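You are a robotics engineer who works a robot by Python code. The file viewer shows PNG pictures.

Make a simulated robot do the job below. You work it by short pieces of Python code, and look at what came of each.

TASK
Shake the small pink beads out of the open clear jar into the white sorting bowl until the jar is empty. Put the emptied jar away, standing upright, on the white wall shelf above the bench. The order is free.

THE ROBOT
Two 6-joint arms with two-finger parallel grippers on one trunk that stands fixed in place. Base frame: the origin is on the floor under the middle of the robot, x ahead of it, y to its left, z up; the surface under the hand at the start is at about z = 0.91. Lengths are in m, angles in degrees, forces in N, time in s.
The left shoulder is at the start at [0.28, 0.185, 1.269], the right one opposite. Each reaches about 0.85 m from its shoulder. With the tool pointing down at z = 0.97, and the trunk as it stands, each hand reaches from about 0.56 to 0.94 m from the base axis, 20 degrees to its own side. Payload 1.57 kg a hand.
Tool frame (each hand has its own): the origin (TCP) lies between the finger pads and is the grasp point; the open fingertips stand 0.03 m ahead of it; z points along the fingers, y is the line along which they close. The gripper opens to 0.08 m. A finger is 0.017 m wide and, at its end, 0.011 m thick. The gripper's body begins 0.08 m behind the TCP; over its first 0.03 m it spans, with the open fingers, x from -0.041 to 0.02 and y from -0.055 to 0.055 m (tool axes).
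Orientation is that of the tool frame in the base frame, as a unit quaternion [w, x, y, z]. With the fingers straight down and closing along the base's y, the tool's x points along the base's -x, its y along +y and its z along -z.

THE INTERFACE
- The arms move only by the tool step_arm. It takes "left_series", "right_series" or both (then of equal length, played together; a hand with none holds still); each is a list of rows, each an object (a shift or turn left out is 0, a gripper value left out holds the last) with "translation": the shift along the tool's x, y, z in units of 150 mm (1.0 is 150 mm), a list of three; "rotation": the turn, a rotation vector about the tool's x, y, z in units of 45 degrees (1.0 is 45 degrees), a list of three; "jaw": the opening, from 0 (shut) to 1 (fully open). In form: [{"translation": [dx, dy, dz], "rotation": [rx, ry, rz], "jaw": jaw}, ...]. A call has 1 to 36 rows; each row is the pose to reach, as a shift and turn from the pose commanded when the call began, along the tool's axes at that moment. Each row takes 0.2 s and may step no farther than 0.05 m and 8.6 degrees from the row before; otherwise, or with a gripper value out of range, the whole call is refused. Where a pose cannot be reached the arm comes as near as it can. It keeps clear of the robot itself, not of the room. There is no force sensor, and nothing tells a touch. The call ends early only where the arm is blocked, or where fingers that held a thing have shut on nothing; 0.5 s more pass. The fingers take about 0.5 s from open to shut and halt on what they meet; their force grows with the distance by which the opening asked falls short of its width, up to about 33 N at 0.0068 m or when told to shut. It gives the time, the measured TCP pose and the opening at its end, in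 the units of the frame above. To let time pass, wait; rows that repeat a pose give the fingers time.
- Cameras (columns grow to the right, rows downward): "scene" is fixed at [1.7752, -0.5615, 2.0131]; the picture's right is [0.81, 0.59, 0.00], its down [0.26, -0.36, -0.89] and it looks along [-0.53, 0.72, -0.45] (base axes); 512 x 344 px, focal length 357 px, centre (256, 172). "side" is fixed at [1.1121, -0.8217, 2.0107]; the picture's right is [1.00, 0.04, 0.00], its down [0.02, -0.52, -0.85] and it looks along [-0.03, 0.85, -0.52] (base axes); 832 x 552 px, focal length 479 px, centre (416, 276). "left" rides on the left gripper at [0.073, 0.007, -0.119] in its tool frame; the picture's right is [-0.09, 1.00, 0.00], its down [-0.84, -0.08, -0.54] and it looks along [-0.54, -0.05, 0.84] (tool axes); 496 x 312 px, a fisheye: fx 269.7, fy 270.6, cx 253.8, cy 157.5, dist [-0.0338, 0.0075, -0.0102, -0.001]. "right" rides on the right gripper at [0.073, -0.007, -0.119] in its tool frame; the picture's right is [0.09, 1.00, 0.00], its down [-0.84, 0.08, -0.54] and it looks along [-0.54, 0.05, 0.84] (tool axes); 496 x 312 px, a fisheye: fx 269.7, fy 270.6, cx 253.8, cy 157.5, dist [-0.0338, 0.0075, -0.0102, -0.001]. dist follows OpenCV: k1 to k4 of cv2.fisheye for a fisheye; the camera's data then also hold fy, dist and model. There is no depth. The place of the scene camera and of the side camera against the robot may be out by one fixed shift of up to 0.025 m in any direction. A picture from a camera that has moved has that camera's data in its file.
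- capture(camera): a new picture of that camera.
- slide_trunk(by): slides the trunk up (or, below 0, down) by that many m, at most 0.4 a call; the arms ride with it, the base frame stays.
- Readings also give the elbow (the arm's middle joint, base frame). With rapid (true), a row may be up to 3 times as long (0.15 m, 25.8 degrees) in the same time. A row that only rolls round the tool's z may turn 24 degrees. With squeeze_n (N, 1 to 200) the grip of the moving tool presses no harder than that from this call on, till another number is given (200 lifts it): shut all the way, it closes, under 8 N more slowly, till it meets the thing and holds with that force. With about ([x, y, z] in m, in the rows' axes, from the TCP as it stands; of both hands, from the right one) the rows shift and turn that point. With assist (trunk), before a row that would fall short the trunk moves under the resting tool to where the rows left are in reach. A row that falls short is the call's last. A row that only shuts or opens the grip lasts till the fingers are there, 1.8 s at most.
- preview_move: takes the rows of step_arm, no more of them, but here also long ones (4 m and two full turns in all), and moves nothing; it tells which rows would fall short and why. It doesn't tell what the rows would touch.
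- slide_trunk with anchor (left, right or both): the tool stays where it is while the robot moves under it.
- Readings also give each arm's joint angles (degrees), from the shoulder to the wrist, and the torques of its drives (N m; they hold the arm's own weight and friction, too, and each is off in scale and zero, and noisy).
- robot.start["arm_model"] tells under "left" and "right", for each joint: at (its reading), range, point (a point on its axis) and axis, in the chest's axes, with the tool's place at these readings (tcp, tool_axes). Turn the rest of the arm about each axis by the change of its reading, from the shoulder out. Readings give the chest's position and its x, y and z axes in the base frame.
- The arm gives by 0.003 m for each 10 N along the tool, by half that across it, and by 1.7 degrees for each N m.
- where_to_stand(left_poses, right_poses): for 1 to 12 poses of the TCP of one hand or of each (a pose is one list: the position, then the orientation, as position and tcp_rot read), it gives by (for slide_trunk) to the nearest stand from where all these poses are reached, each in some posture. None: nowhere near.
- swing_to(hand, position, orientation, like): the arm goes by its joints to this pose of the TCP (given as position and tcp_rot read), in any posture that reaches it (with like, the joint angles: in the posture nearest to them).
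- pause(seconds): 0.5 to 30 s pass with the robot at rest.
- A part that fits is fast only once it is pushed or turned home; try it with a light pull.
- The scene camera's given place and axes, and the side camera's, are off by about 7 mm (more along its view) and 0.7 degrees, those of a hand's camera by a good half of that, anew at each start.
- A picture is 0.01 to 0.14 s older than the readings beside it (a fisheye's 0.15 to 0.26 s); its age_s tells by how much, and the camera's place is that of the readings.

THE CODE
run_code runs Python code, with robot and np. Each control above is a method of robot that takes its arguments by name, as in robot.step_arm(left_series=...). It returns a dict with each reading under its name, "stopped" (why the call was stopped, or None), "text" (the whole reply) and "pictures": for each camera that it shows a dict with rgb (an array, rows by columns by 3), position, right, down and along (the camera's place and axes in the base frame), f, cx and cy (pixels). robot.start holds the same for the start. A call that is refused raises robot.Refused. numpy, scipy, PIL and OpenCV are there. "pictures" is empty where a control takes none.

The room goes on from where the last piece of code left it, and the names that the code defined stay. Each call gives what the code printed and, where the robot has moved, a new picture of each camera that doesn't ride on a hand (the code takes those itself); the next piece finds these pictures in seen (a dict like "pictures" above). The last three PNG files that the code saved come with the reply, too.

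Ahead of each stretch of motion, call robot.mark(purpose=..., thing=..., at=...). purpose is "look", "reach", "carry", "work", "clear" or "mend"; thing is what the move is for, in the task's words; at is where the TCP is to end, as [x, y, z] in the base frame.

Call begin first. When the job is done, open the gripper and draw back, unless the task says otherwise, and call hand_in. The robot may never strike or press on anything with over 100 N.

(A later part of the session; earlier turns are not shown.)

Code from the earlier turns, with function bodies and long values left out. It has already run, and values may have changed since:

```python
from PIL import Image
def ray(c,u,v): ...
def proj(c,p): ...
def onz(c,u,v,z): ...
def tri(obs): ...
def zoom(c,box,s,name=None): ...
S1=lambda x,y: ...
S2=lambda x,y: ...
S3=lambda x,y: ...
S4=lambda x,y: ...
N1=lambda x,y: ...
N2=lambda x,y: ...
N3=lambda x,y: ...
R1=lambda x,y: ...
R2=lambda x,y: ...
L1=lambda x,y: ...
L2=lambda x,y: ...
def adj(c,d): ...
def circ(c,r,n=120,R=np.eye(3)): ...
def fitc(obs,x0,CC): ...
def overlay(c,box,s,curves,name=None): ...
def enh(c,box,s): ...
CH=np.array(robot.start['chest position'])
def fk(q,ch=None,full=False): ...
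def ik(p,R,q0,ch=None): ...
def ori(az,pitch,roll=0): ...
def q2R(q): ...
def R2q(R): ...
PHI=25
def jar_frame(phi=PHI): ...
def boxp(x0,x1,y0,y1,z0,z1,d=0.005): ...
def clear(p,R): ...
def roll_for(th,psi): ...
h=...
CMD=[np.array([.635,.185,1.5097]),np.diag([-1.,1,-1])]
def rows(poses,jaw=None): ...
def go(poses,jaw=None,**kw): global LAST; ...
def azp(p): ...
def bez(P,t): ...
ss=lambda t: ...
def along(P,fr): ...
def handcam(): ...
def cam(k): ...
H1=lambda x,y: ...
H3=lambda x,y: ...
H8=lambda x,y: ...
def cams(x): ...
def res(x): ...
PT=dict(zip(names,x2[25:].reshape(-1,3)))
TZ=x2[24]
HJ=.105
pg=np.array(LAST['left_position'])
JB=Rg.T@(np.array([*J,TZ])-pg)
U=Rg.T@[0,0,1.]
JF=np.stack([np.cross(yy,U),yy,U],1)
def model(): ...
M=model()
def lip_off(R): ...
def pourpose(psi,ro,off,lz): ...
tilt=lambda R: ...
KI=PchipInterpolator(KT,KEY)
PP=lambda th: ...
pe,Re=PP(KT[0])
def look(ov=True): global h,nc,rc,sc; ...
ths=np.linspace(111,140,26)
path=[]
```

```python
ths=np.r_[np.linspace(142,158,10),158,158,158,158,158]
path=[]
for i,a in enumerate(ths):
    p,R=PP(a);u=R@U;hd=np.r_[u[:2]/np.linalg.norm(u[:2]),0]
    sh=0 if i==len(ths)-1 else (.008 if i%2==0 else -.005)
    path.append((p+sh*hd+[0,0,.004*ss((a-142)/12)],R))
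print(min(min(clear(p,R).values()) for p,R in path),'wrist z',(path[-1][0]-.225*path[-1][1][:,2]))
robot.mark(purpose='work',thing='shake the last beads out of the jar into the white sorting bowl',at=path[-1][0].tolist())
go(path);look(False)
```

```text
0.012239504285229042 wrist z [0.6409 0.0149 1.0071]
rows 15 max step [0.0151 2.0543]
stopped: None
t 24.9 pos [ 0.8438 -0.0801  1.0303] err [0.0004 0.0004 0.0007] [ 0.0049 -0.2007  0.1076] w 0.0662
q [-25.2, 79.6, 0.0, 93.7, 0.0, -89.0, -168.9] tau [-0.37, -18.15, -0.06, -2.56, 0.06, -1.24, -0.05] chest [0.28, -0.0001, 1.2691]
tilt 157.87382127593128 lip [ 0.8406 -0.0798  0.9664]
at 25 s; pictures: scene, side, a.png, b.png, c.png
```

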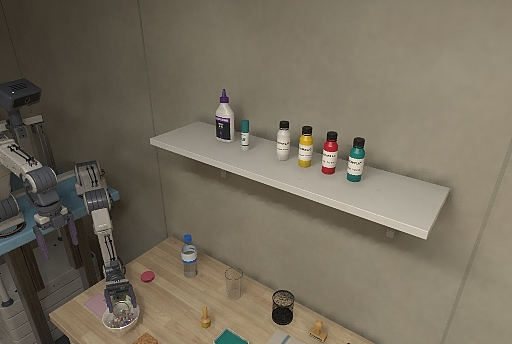

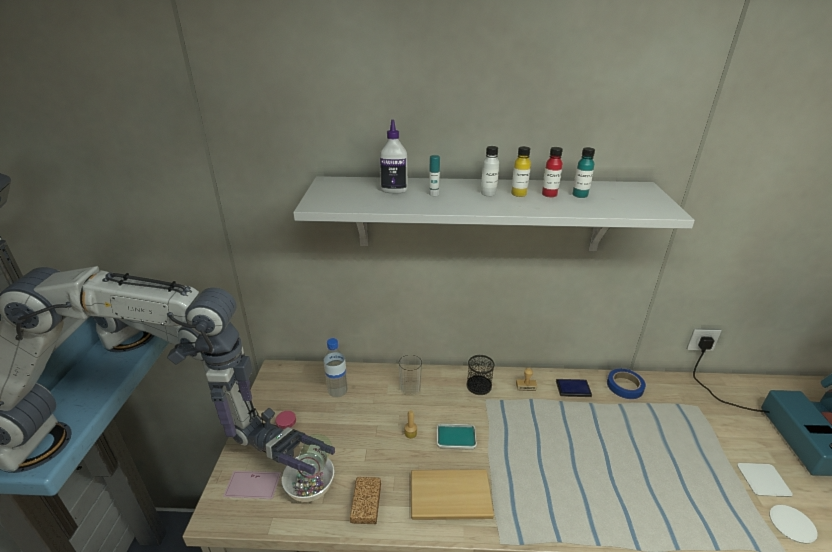

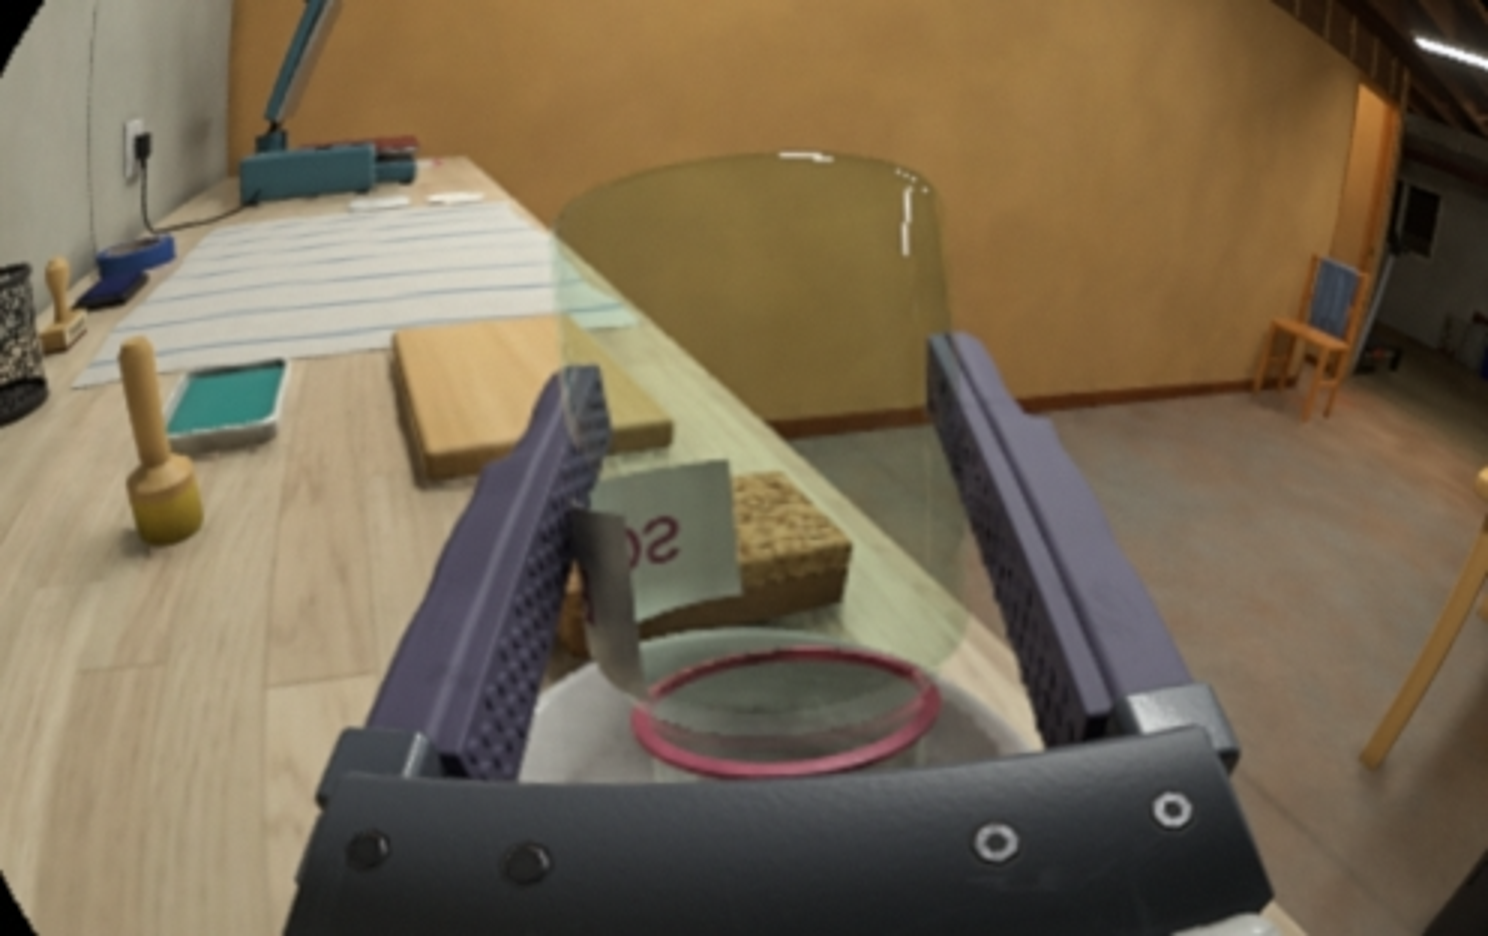

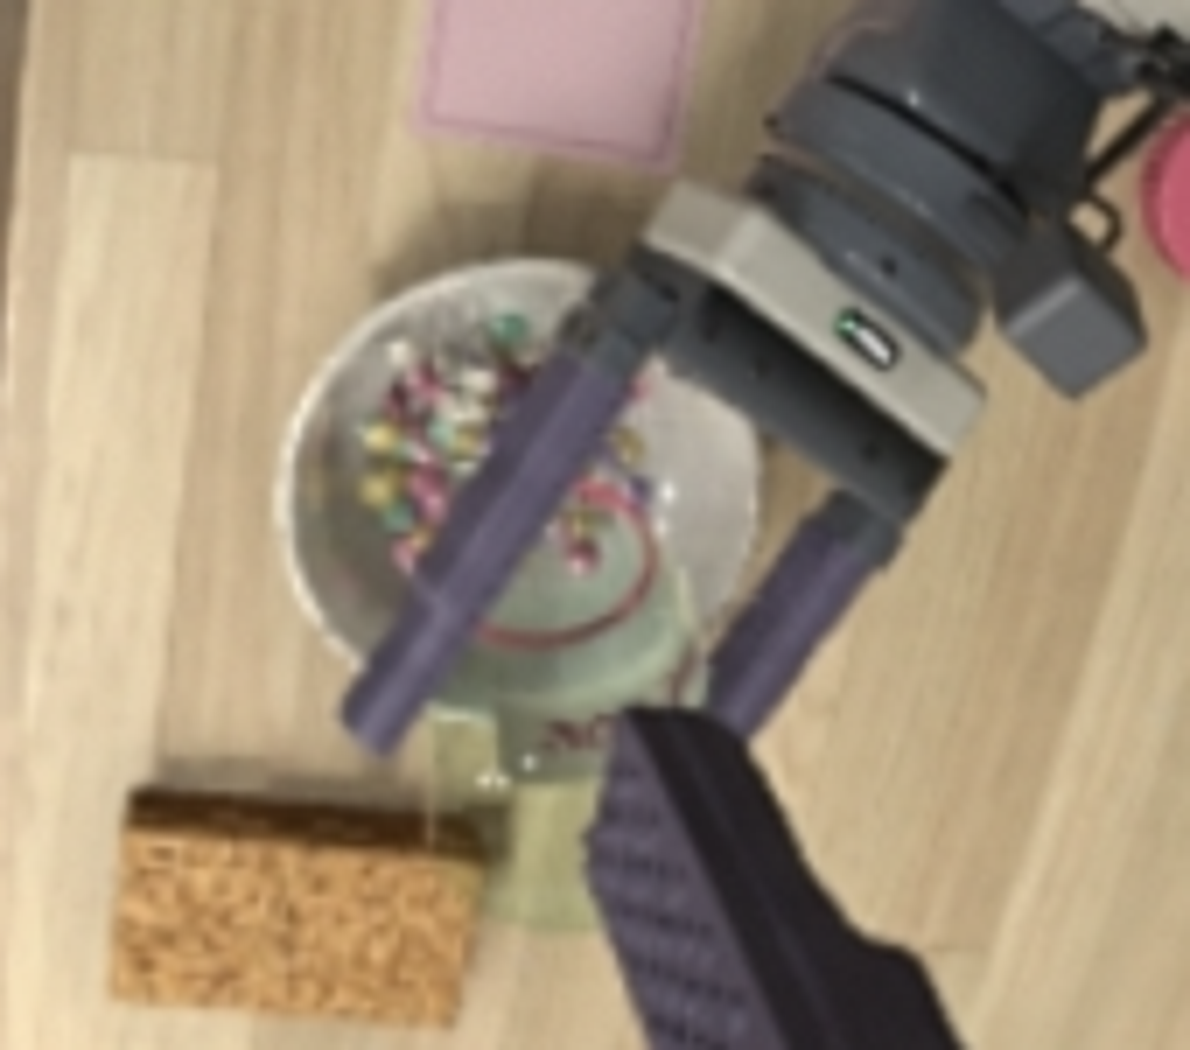

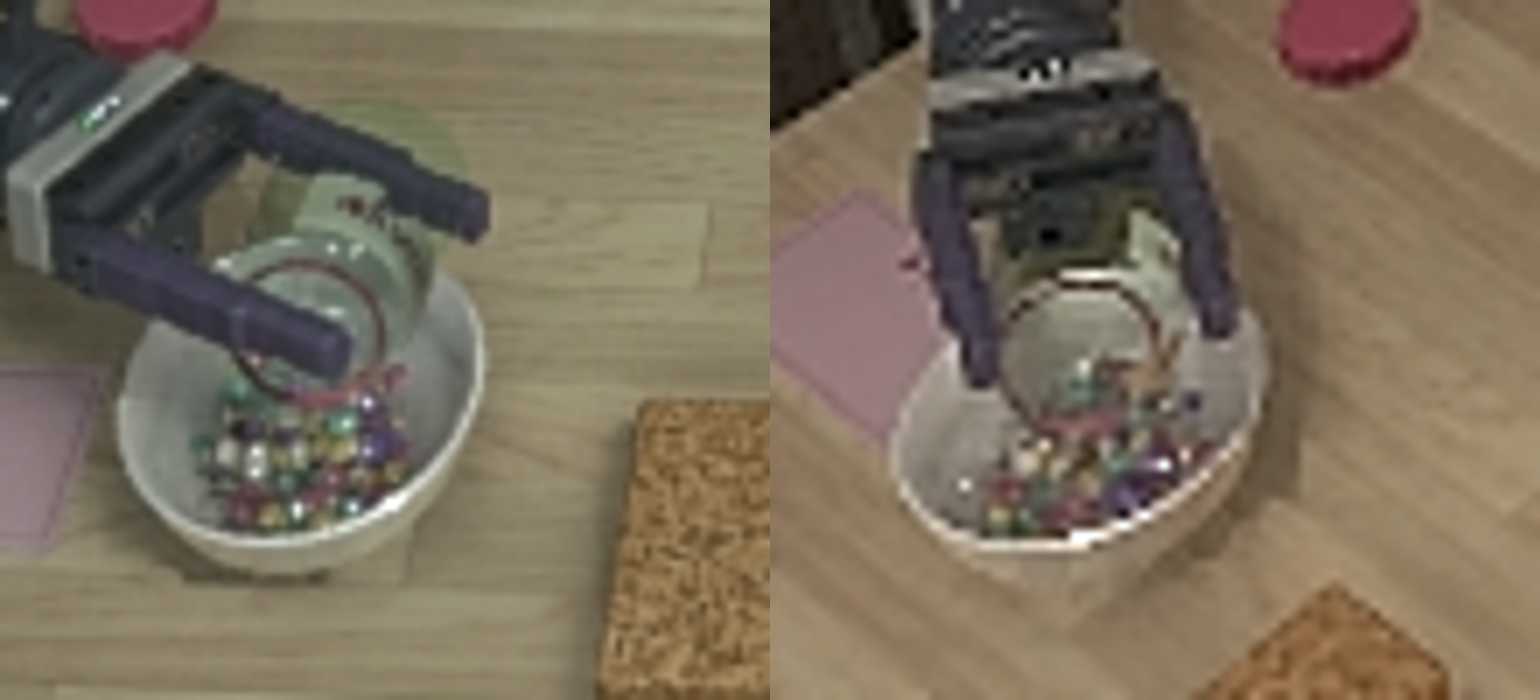

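```python
SZ=1.5685;HGm=pg[2]-TZ
PL=np.array([.885,.262,SZ+HGm]);HOV=PL+[0,0,.025]
def boxd(w,lo,hi):return np.linalg.norm(np.maximum(np.maximum(np.array(lo)-w,w-np.array(hi)),0),axis=1).min()
ALL=np.vstack(list(M.values()))
def up_path(p0):
    n=29;t=np.arange(1,n+1)/n;fr=ss(t)
    ps=along([p0,p0+[0,.01,.15],[.85,-.02,1.70],[.86,.02,1.74],HOV+[-.003,-.03,.05],HOV],fr)
    v=np.minimum(1,np.minimum(np.arange(1,25)/3,np.arange(24,0,-1)/4));fo=np.r_[np.cumsum(v)/v.sum(),np.ones(n-24)]
    k=KI(158)
    return [(p,ori(azp(p),k[0]+(PHI-k[0])*f,k[1]*(1-f))) for p,f in zip(ps,fo)]
path=up_path(CMD[0]+[0,0,.11]);q=np.array(LAST['left_joint angles']);dmin=[]
for p,R in path:
    q,e=ik(p,R,q,CH+[0,0,.11]);w=ALL@R.T+p
    d=[boxd(w,[.80,.16,1.548],[1.7,.4,SZ]),boxd(w,[.25,-.24,1.38],[.79,-.13,1.72]),boxd(w,[.98,.27,SZ],[1.06,.33,1.745])];dmin.append(d)
    print(round(tilt(R)),p.round(3),q.round(0),np.round(d,3),round(e,2))
print(np.min(dmin,0))
if np.min(dmin)>.02:
    robot.mark(purpose='carry',thing='emptied jar to the white wall shelf',at=PL.tolist())
    z0=LAST['chest position'][2]
    LAST=robot.slide_trunk(by=.11);print(LAST['text'])
    CMD[0]=CMD[0]+[0,0,LAST['chest position'][2]-z0];print(CMD[0])
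    path=up_path(CMD[0])
    print(robot.preview_move(left_series=rows(path))['text'])
```

```text
156 [ 0.843 -0.08   1.142] [ -25.   79.    0.   94.    0.  -88. -166.] [0.37  0.185 0.501] 0.0
153 [ 0.843 -0.08   1.15 ] [ -25.   77.    0.   96.    0.  -87. -161.] [0.36  0.182 0.49 ] 0.0
146 [ 0.843 -0.079  1.163] [ -25.   74.    0.   99.    0.  -86. -153.] [0.346 0.175 0.475] 0.0
139 [ 0.844 -0.077  1.179] [ -25.   70.    0.  102.    0.  -83. -145.] [0.326 0.163 0.458] 0.0
132 [ 0.844 -0.075  1.2  ] [ -25.   66.    0.  105.    0.  -81. -138.] [0.303 0.143 0.44 ] 0.0
125 [ 0.844 -0.073  1.224] [ -25.   61.    0.  108.    0.  -77. -130.] [0.279 0.12  0.42 ] 0.0
117 [ 0.844 -0.07   1.252] [ -24.   55.    0.  111.   -0.  -73. -122.] [0.254 0.097 0.397] 0.0
110 [ 0.845 -0.066  1.282] [ -24.   49.    0.  113.   -0.  -68. -114.] [0.227 0.071 0.375] 0.0
102 [ 0.845 -0.062  1.315] [ -24.   43.    0.  115.   -0.  -62. -106.] [0.2   0.05  0.353] 0.0
95 [ 0.846 -0.057  1.35 ] [-23.  37.   0. 115.  -0. -55. -98.] [0.173 0.032 0.332] 0.0
87 [ 0.847 -0.051  1.386] [-23.  31.   0. 115.  -0. -48. -90.] [0.146 0.034 0.313] 0.0
79 [ 0.848 -0.044  1.423] [-22.  26.   0. 114.  -0. -39. -83.] [0.12  0.039 0.297] 0.0
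72 [ 0.849 -0.036  1.462] [-21.  21.   0. 111.  -0. -30. -75.] [0.095 0.047 0.283] 0.0
64 [ 0.85  -0.026  1.5  ] [-20.  17.   0. 108.  -0. -21. -67.] [0.074 0.056 0.273] 0.0
56 [ 0.852 -0.014  1.538] [-19.  13.   0. 103.  -0. -12. -59.] [0.059 0.069 0.256] 0.0
49 [0.854 0.001 1.575] [-18.  11.   0.  97.  -0.  -3. -51.] [0.055 0.085 0.241] 0.01
41 [0.856 0.019 1.609] [-16.  10.   0.  91.   0.   6. -43.] [0.059 0.105 0.225] 0.0
34 [0.859 0.041 1.64 ] [-14.  10.   0.  84.   0.  14. -35.] [0.073 0.122 0.206] 0.0
26 [0.863 0.069 1.664] [-11.  10.   0.  78.   0.  22. -28.] [0.078 0.146 0.181] 0.0
19 [0.867 0.1   1.679] [ -8.  11.   0.  73.   0.  28. -20.] [0.075 0.174 0.15 ] 0.0
11 [0.871 0.132 1.685] [ -5.  12.   0.  69.   0.  32. -12.] [0.073 0.207 0.121] 0.0
6 [0.874 0.162 1.684] [-2. 13.  0. 68.  0. 34. -6.] [0.069 0.238 0.096] 0.0
2 [0.877 0.189 1.679] [ 0. 13.  0. 67.  0. 34. -2.] [0.065 0.263 0.08 ] 0.0
0 [0.88  0.212 1.671] [ 3. 14.  0. 68.  0. 33. -0.] [0.058 0.282 0.072] 0.0
0 [0.882 0.231 1.663] [ 4. 14.  0. 69.  0. 32. -0.] [0.049 0.298 0.07 ] 0.0
0 [0.883 0.246 1.654] [ 6. 14.  0. 71.  0. 30. -0.] [0.041 0.31  0.068] 0.0
0 [0.884 0.255 1.646] [ 7. 14.  0. 72.  0. 28.  0.] [0.033 0.318 0.065] 0.0
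0 [0.885 0.261 1.64 ] [ 7. 14.  0. 73.  0. 27.  0.] [0.027 0.322 0.064] 0.0
0 [0.885 0.262 1.638] [ 7. 14.  0. 74.  0. 27.  0.] [0.025 0.323 0.064] 0.0
[0.0248 0.0319 0.0637]
time_s: 26.8
left_position: [0.8434, -0.0804, 1.1384]
left_tcp_rot: [0.23, 0.667, -0.084, 0.704]
left_width: 0.0662
left_joint angles: [-25.2, 79.9, 0.0, 93.4, 0.0, -88.9, -168.9]
left_joint torques: [-0.03, -17.91, -0.11, -2.78, -0.07, -1.21, 0.0]
left_elbow: [0.5751, 0.0454, 1.4004]
right_position: [0.7452, -0.185, 1.4197]
right_tcp_rot: [-0.001, 0.0, 1.0, 0.0]
right_width: 0.0801
right_joint angles: [0.0, 25.2, 0.0, 74.8, 0.0, 80.0, 0.0]
right_joint torques: [1.52, -12.11, -0.89, -5.08, 0.01, 0.24, 0.1]
right_elbow: [0.4532, -0.1873, 1.6627]
trunk travel left (down, up): [-0.974, 0.016]
chest position: [0.2804, -0.0007, 1.3797]
chest axes: [[1.0, 0.0, -0.0002], [0.0, 1.0, 0.0], [0.0002, 0.0, 1.0]]
[ 0.8434 -0.0805  1.1402]
rows 29 max step [0.0398 9.5956]
every row is in reach
at 27 s; pictures: scene, side
```

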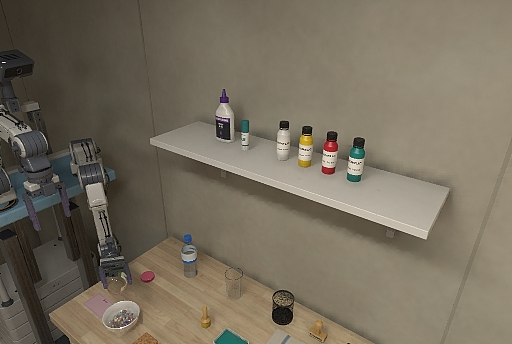

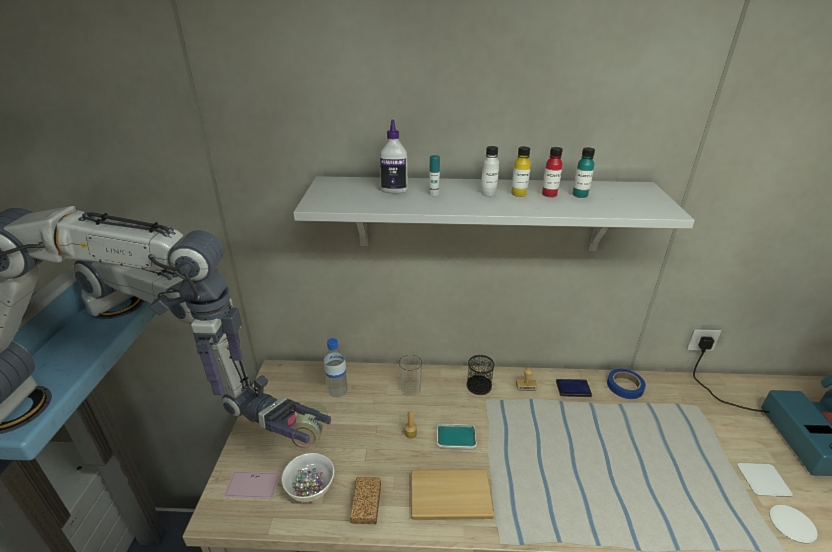

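```python
def up_path(p0):
    n=32;m=29;t=np.arange(1,n+1)/n;fr=ss(t)
    ps=along([p0,p0+[0,.05,.15],[.85,-.01,1.70],[.86,.0,1.74],HOV+[-.003,-.03,.05],HOV],fr)
    v=np.minimum(1,np.minimum(np.arange(1,m+1)/3,np.arange(m,0,-1)/7));fo=np.r_[np.cumsum(v)/v.sum(),np.ones(n-m)]
    k=KI(158)
    return [(p,ori(azp(p),k[0]+(PHI-k[0])*f,k[1]*(1-f))) for p,f in zip(ps,fo)]
path=up_path(CMD[0]);dmin=[]
for p,R in path:
    w=ALL@R.T+p
    dmin.append([boxd(w,[.80,.16,1.548],[1.7,.4,SZ]),boxd(w,[.25,-.24,1.38],[.79,-.13,1.72]),boxd(w,[.98,.27,SZ],[1.06,.33,1.745])])
print(np.round(dmin,3).T)
print(robot.preview_move(left_series=rows(path))['text'])
zoom(cam('side'),(180,370,440,552),6,'a.png');zoom(cam('right'),(200,0,440,200),6,'b.png');zoom(cam('scene'),(60,250,200,344),9,'c.png')
```

```text
[[0.37  0.361 0.349 0.333 0.313 0.291 0.268 0.245 0.22  0.195 0.17  0.144
  0.119 0.095 0.073 0.056 0.049 0.049 0.059 0.074 0.079 0.076 0.072 0.067
  0.062 0.058 0.052 0.045 0.038 0.032 0.027 0.025]
 [0.185 0.184 0.179 0.171 0.157 0.139 0.119 0.101 0.079 0.064 0.048 0.046
  0.051 0.057 0.063 0.071 0.082 0.095 0.112 0.127 0.147 0.172 0.199 0.226
  0.252 0.273 0.29  0.303 0.313 0.319 0.322 0.323]
 [0.501 0.492 0.478 0.463 0.446 0.429 0.409 0.388 0.367 0.346 0.327 0.309
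  0.294 0.281 0.27  0.255 0.242 0.23  0.217 0.2   0.179 0.152 0.125 0.102
  0.083 0.073 0.07  0.069 0.067 0.065 0.064 0.064]]
rows 32 max step [0.0358 8.2932]
every row is in reach
at 27 s; pictures: scene, side, a.png, b.png, c.png
```

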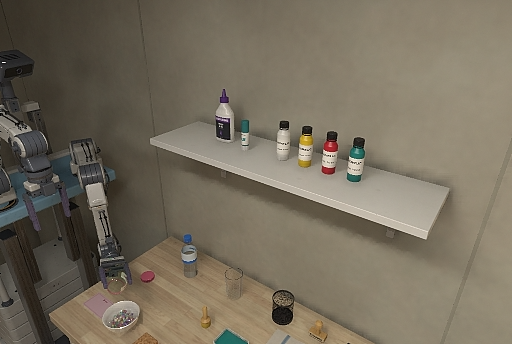

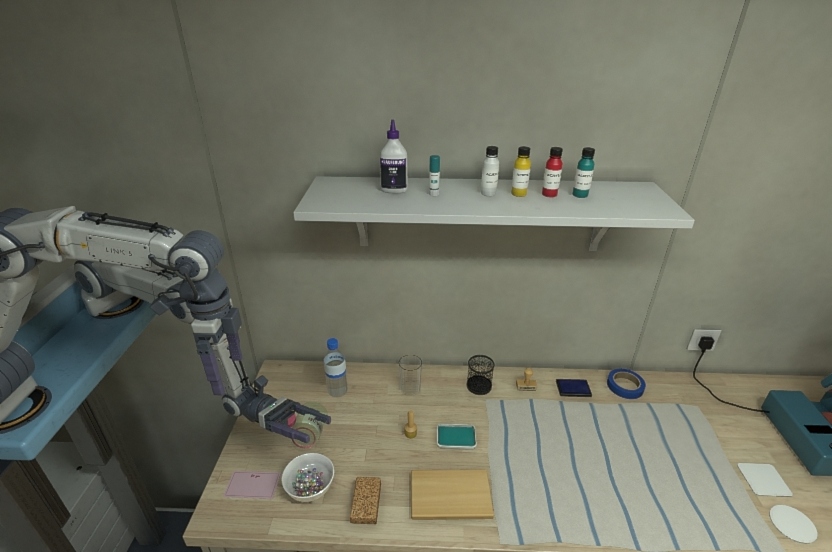

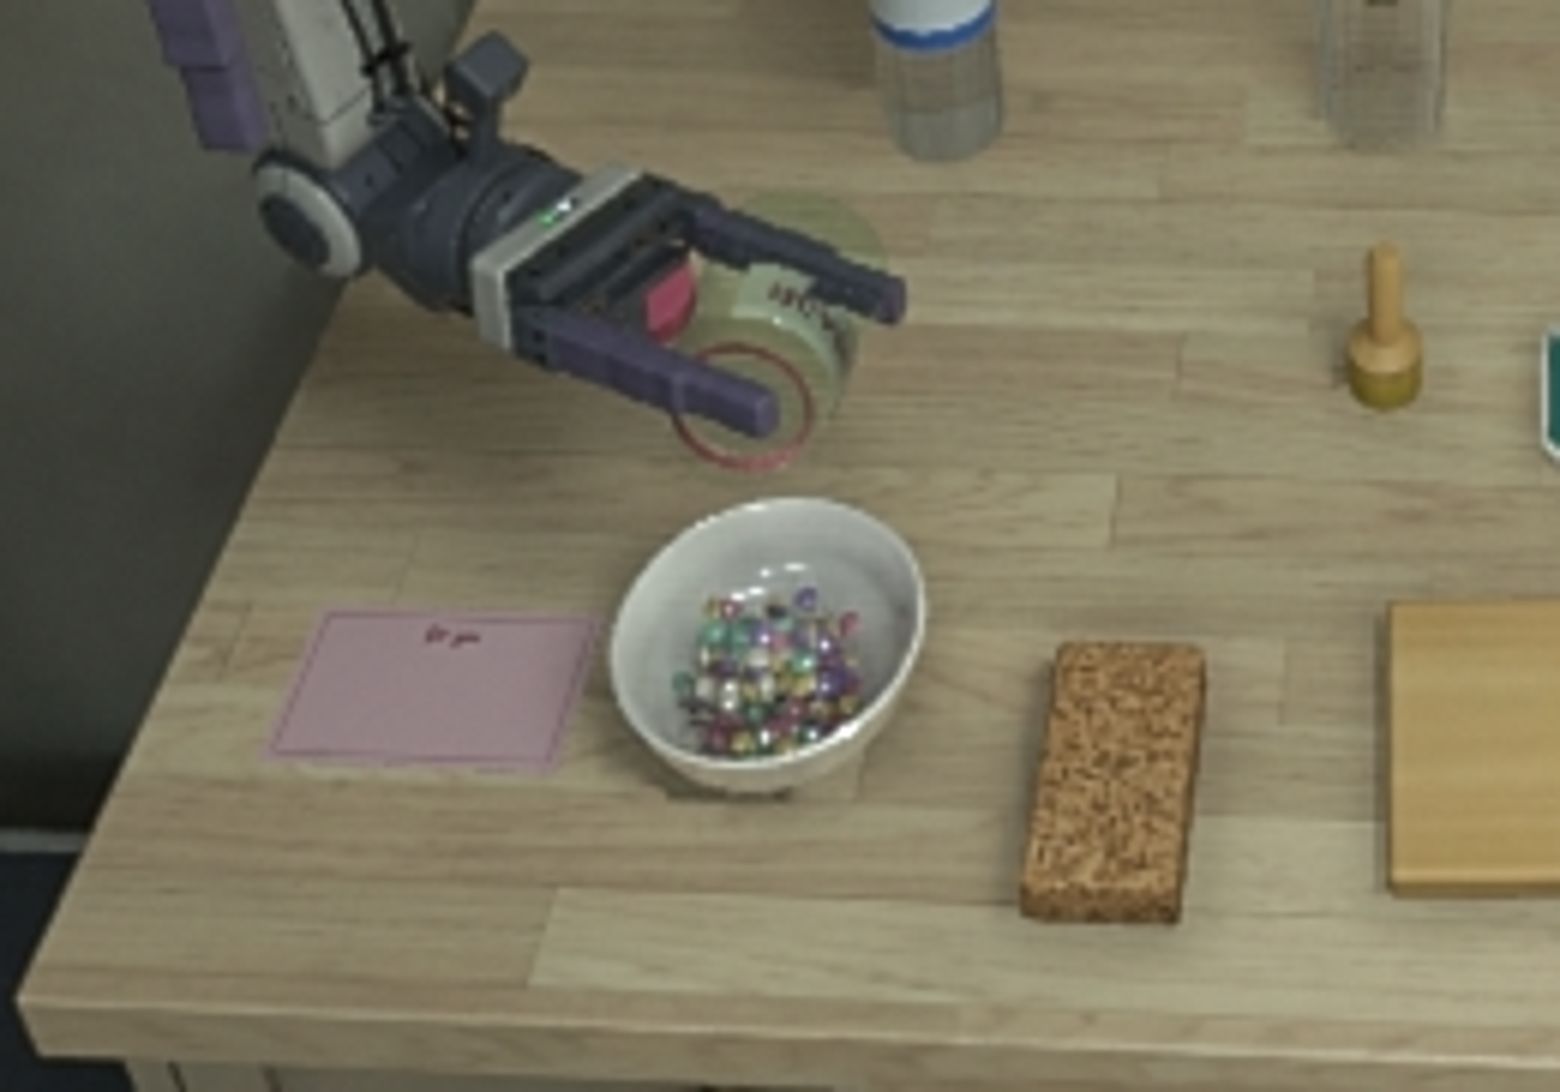

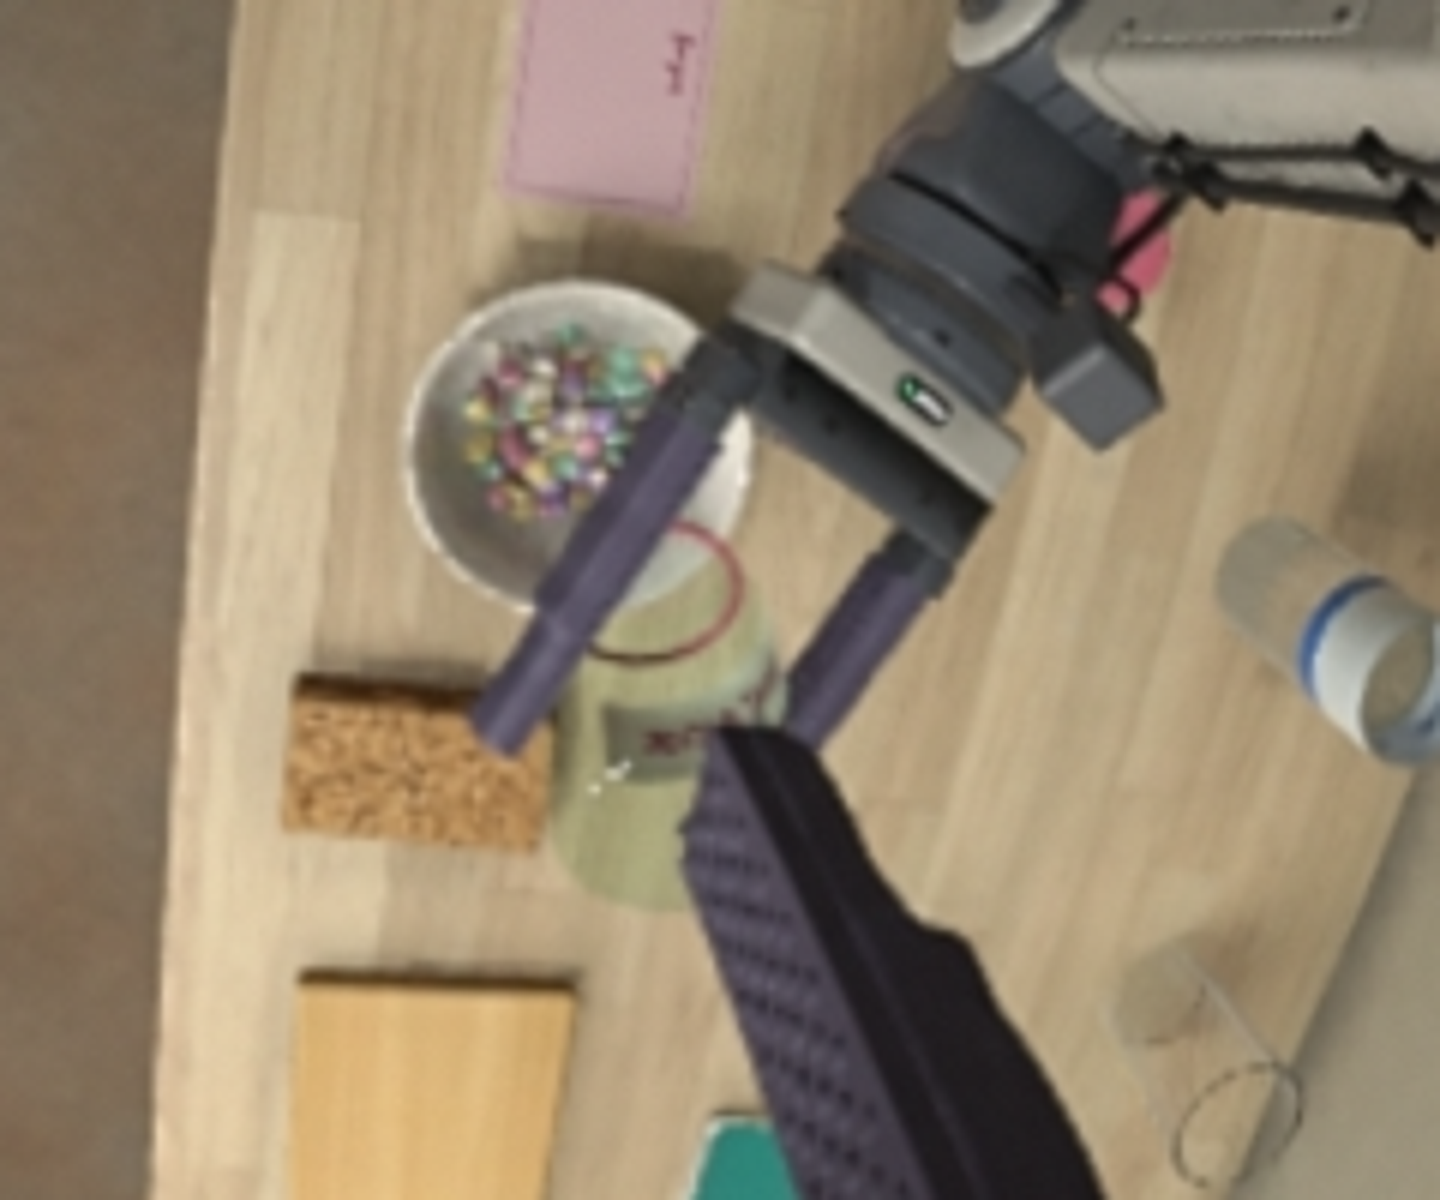

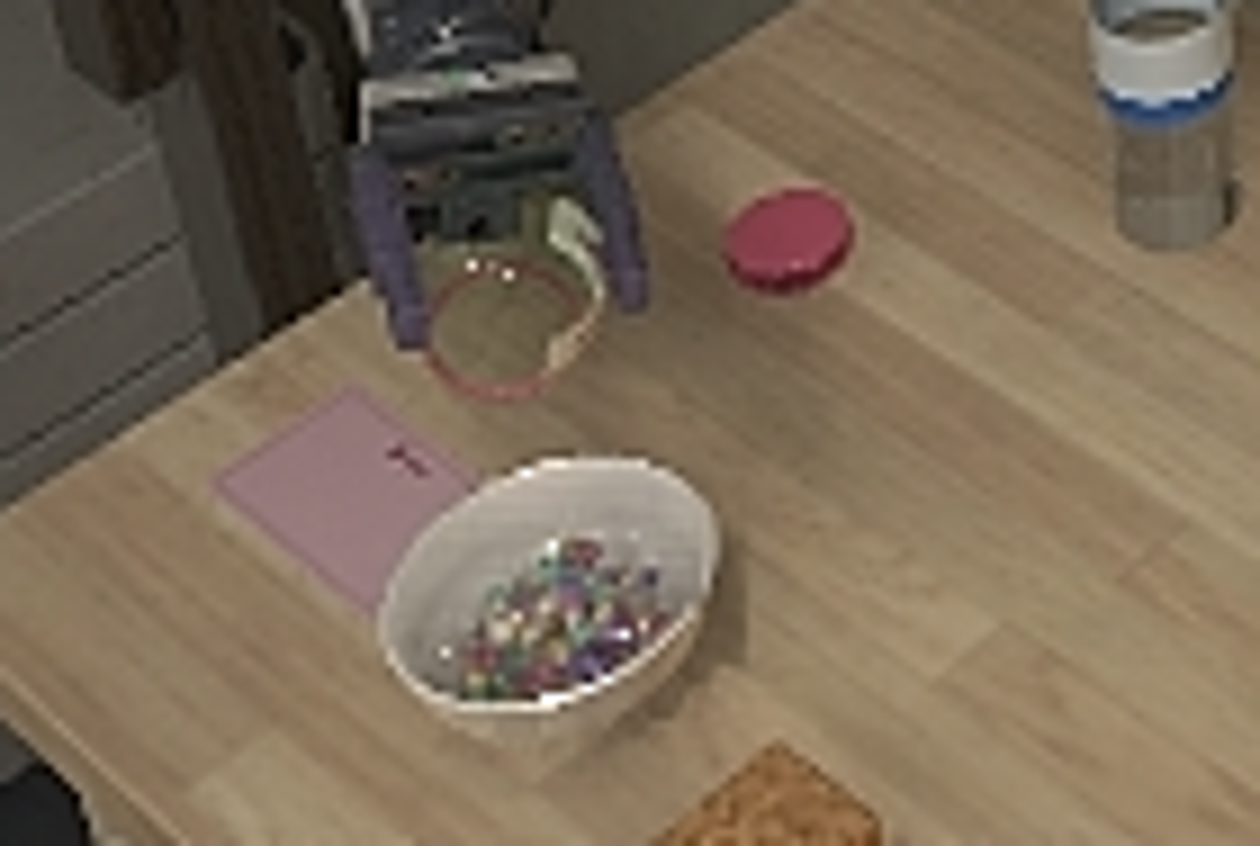

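```python
CMD[0]=CMD[0]+[0,0,-.001]
path=up_path(CMD[0])
robot.mark(purpose='carry',thing='emptied jar to the white wall shelf',at=PL.tolist())
go(path)
h=handcam();sc=cam('side');nc=cam('scene')
p=np.array(LAST['left_position']);R=q2R(LAST['left_tcp_rot']);print('tilt',tilt(R),'base',p+R@JB)
def seg(a,b):return np.linspace(a,b,60)
edge=[(seg(PT[a],PT[b]),'lime') for a,b in(('sh1','sh2'),('sh1','sh3'),('sh2','sh4'),('sh3','sh4'))]
cur=[(circ(p+R@(JB+.091*U),.0277,60,R@JF),'blue'),(circ(p+R@JB,.03,60,R@JF),'red')]
overlay(h,(0,0,496,312),3,edge+[(circ(PT['glue'],.003),'red'),(circ(PT['stick'],.01),'red')],'a.png')
overlay(sc,(260,110,420,230),9,cur,'b.png');overlay(nc,(120,70,250,170),10,cur,'c.png')
```

```text
rows 32 max step [0.0359 8.2944]
stopped: None
t 33.5 pos [0.8842 0.2635 1.6384] err [-0.0008  0.0015  0.0003] [0.0813 0.0345 0.1335] w 0.0662
q [7.3, 14.3, 0.0, 73.7, 0.3, 27.0, -0.5] tau [-0.02, -11.89, -0.23, -6.69, -0.13, -1.11, 0.02] chest [0.2803, -0.0006, 1.3797]
tilt 0.320945182773473 base [0.8823 0.2641 1.5938]
at 33 s; pictures: scene, side, a.png, b.png, c.png
```

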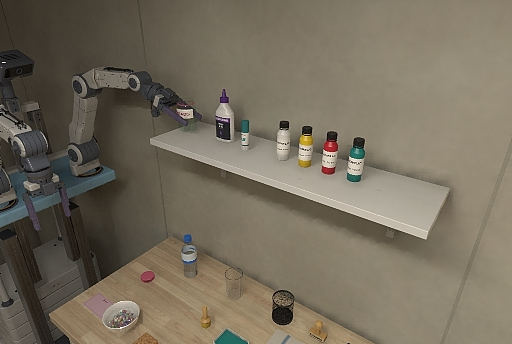

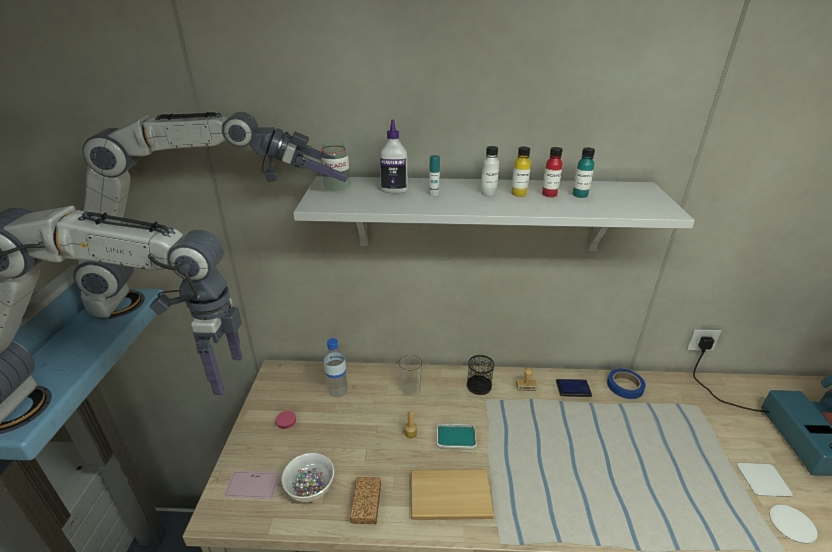

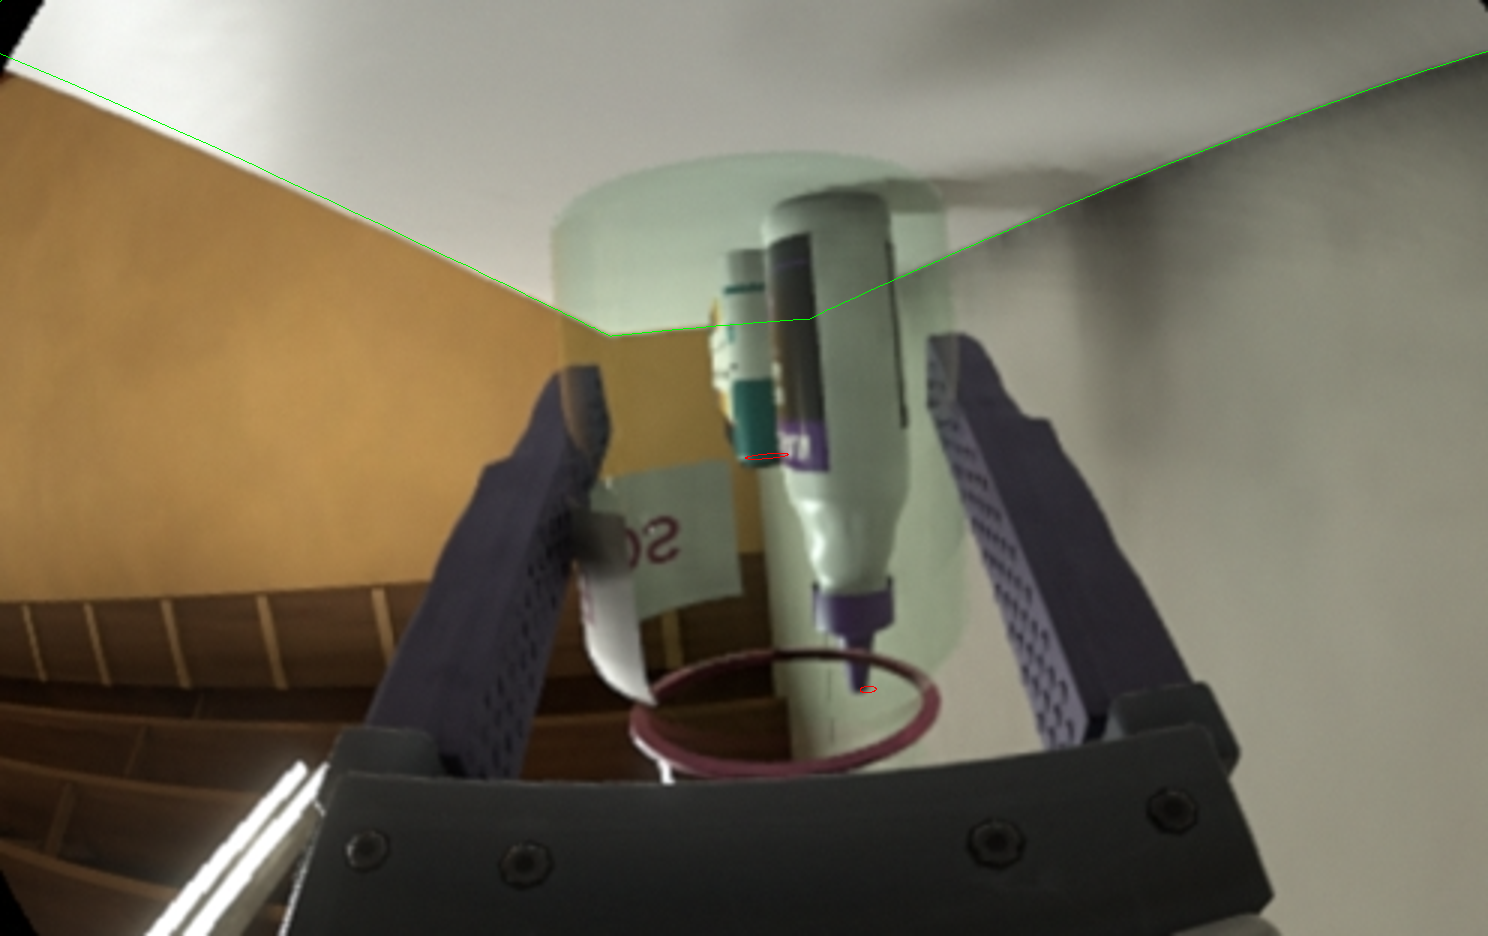

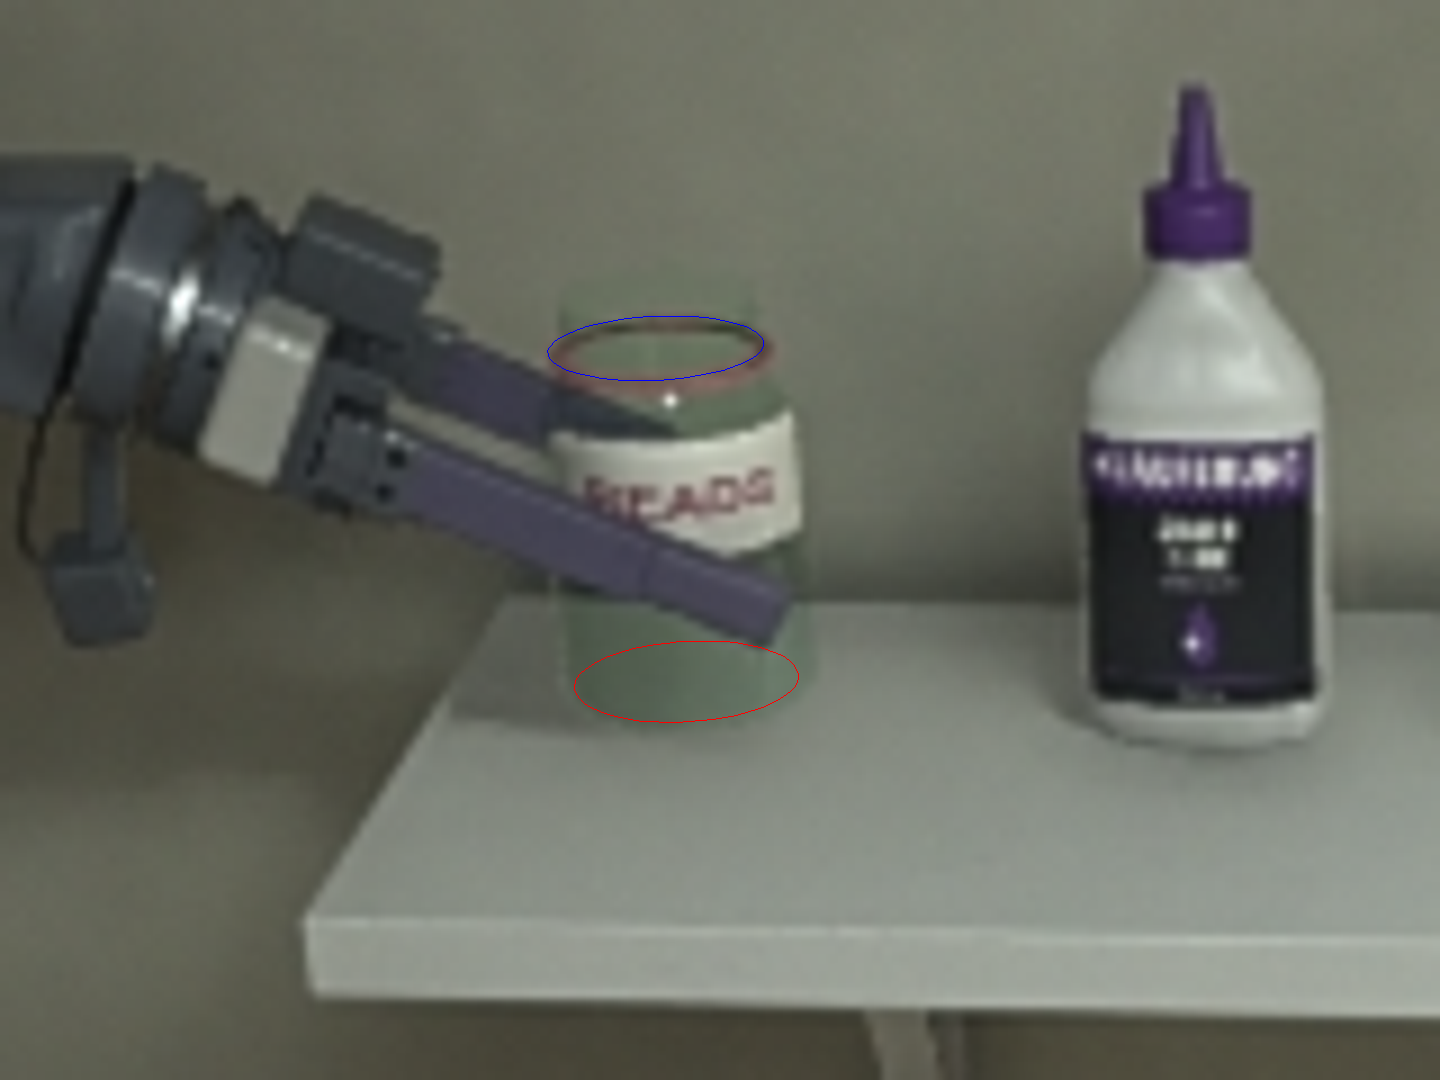

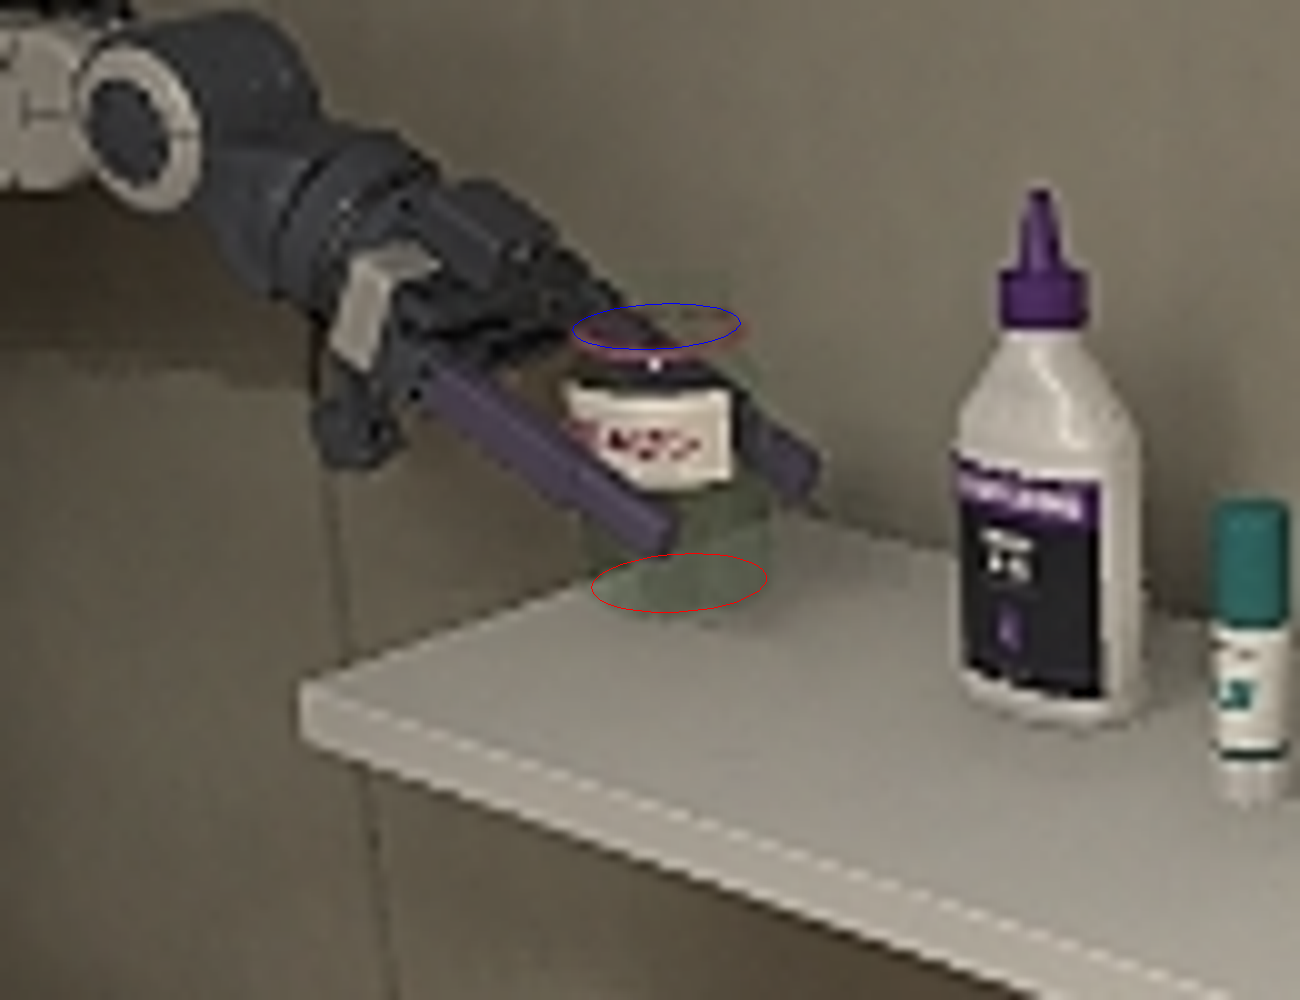

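```python
p0,R0=CMD[0].copy(),CMD[1].copy()
path=[(p0+[0,0,-.025*f],R0) for f in(.15,.45,.72,.88,.96,1)]
robot.mark(purpose='carry',thing='emptied jar onto the white wall shelf',at=path[-1][0].tolist())
go(path)
h=handcam();sc=cam('side')
p=np.array(LAST['left_position']);R=q2R(LAST['left_tcp_rot']);print('tilt',tilt(R),'base',p+R@JB)
overlay(h,(0,0,496,312),3,edge,'a.png');zoom(sc,(260,110,420,230),9,'b.png')
```

```text
rows 6 max step [0.0075 0.    ]
stopped: None
t 34.8 pos [0.8843 0.262  1.6172] err [-0.0007  0.      0.0041] [ 0.2415 -0.1212  0.1586] w 0.0662
q [7.3, 13.8, 0.0, 79.0, 0.4, 22.1, -0.5] tau [-0.14, -10.11, -0.14, -4.72, 0.0, -0.34, -0.1] chest [0.2801, -0.0006, 1.3798]
tilt 0.3742710423588897 base [0.8825 0.2626 1.5726]
at 35 s; pictures: scene, side, a.png, b.png
```

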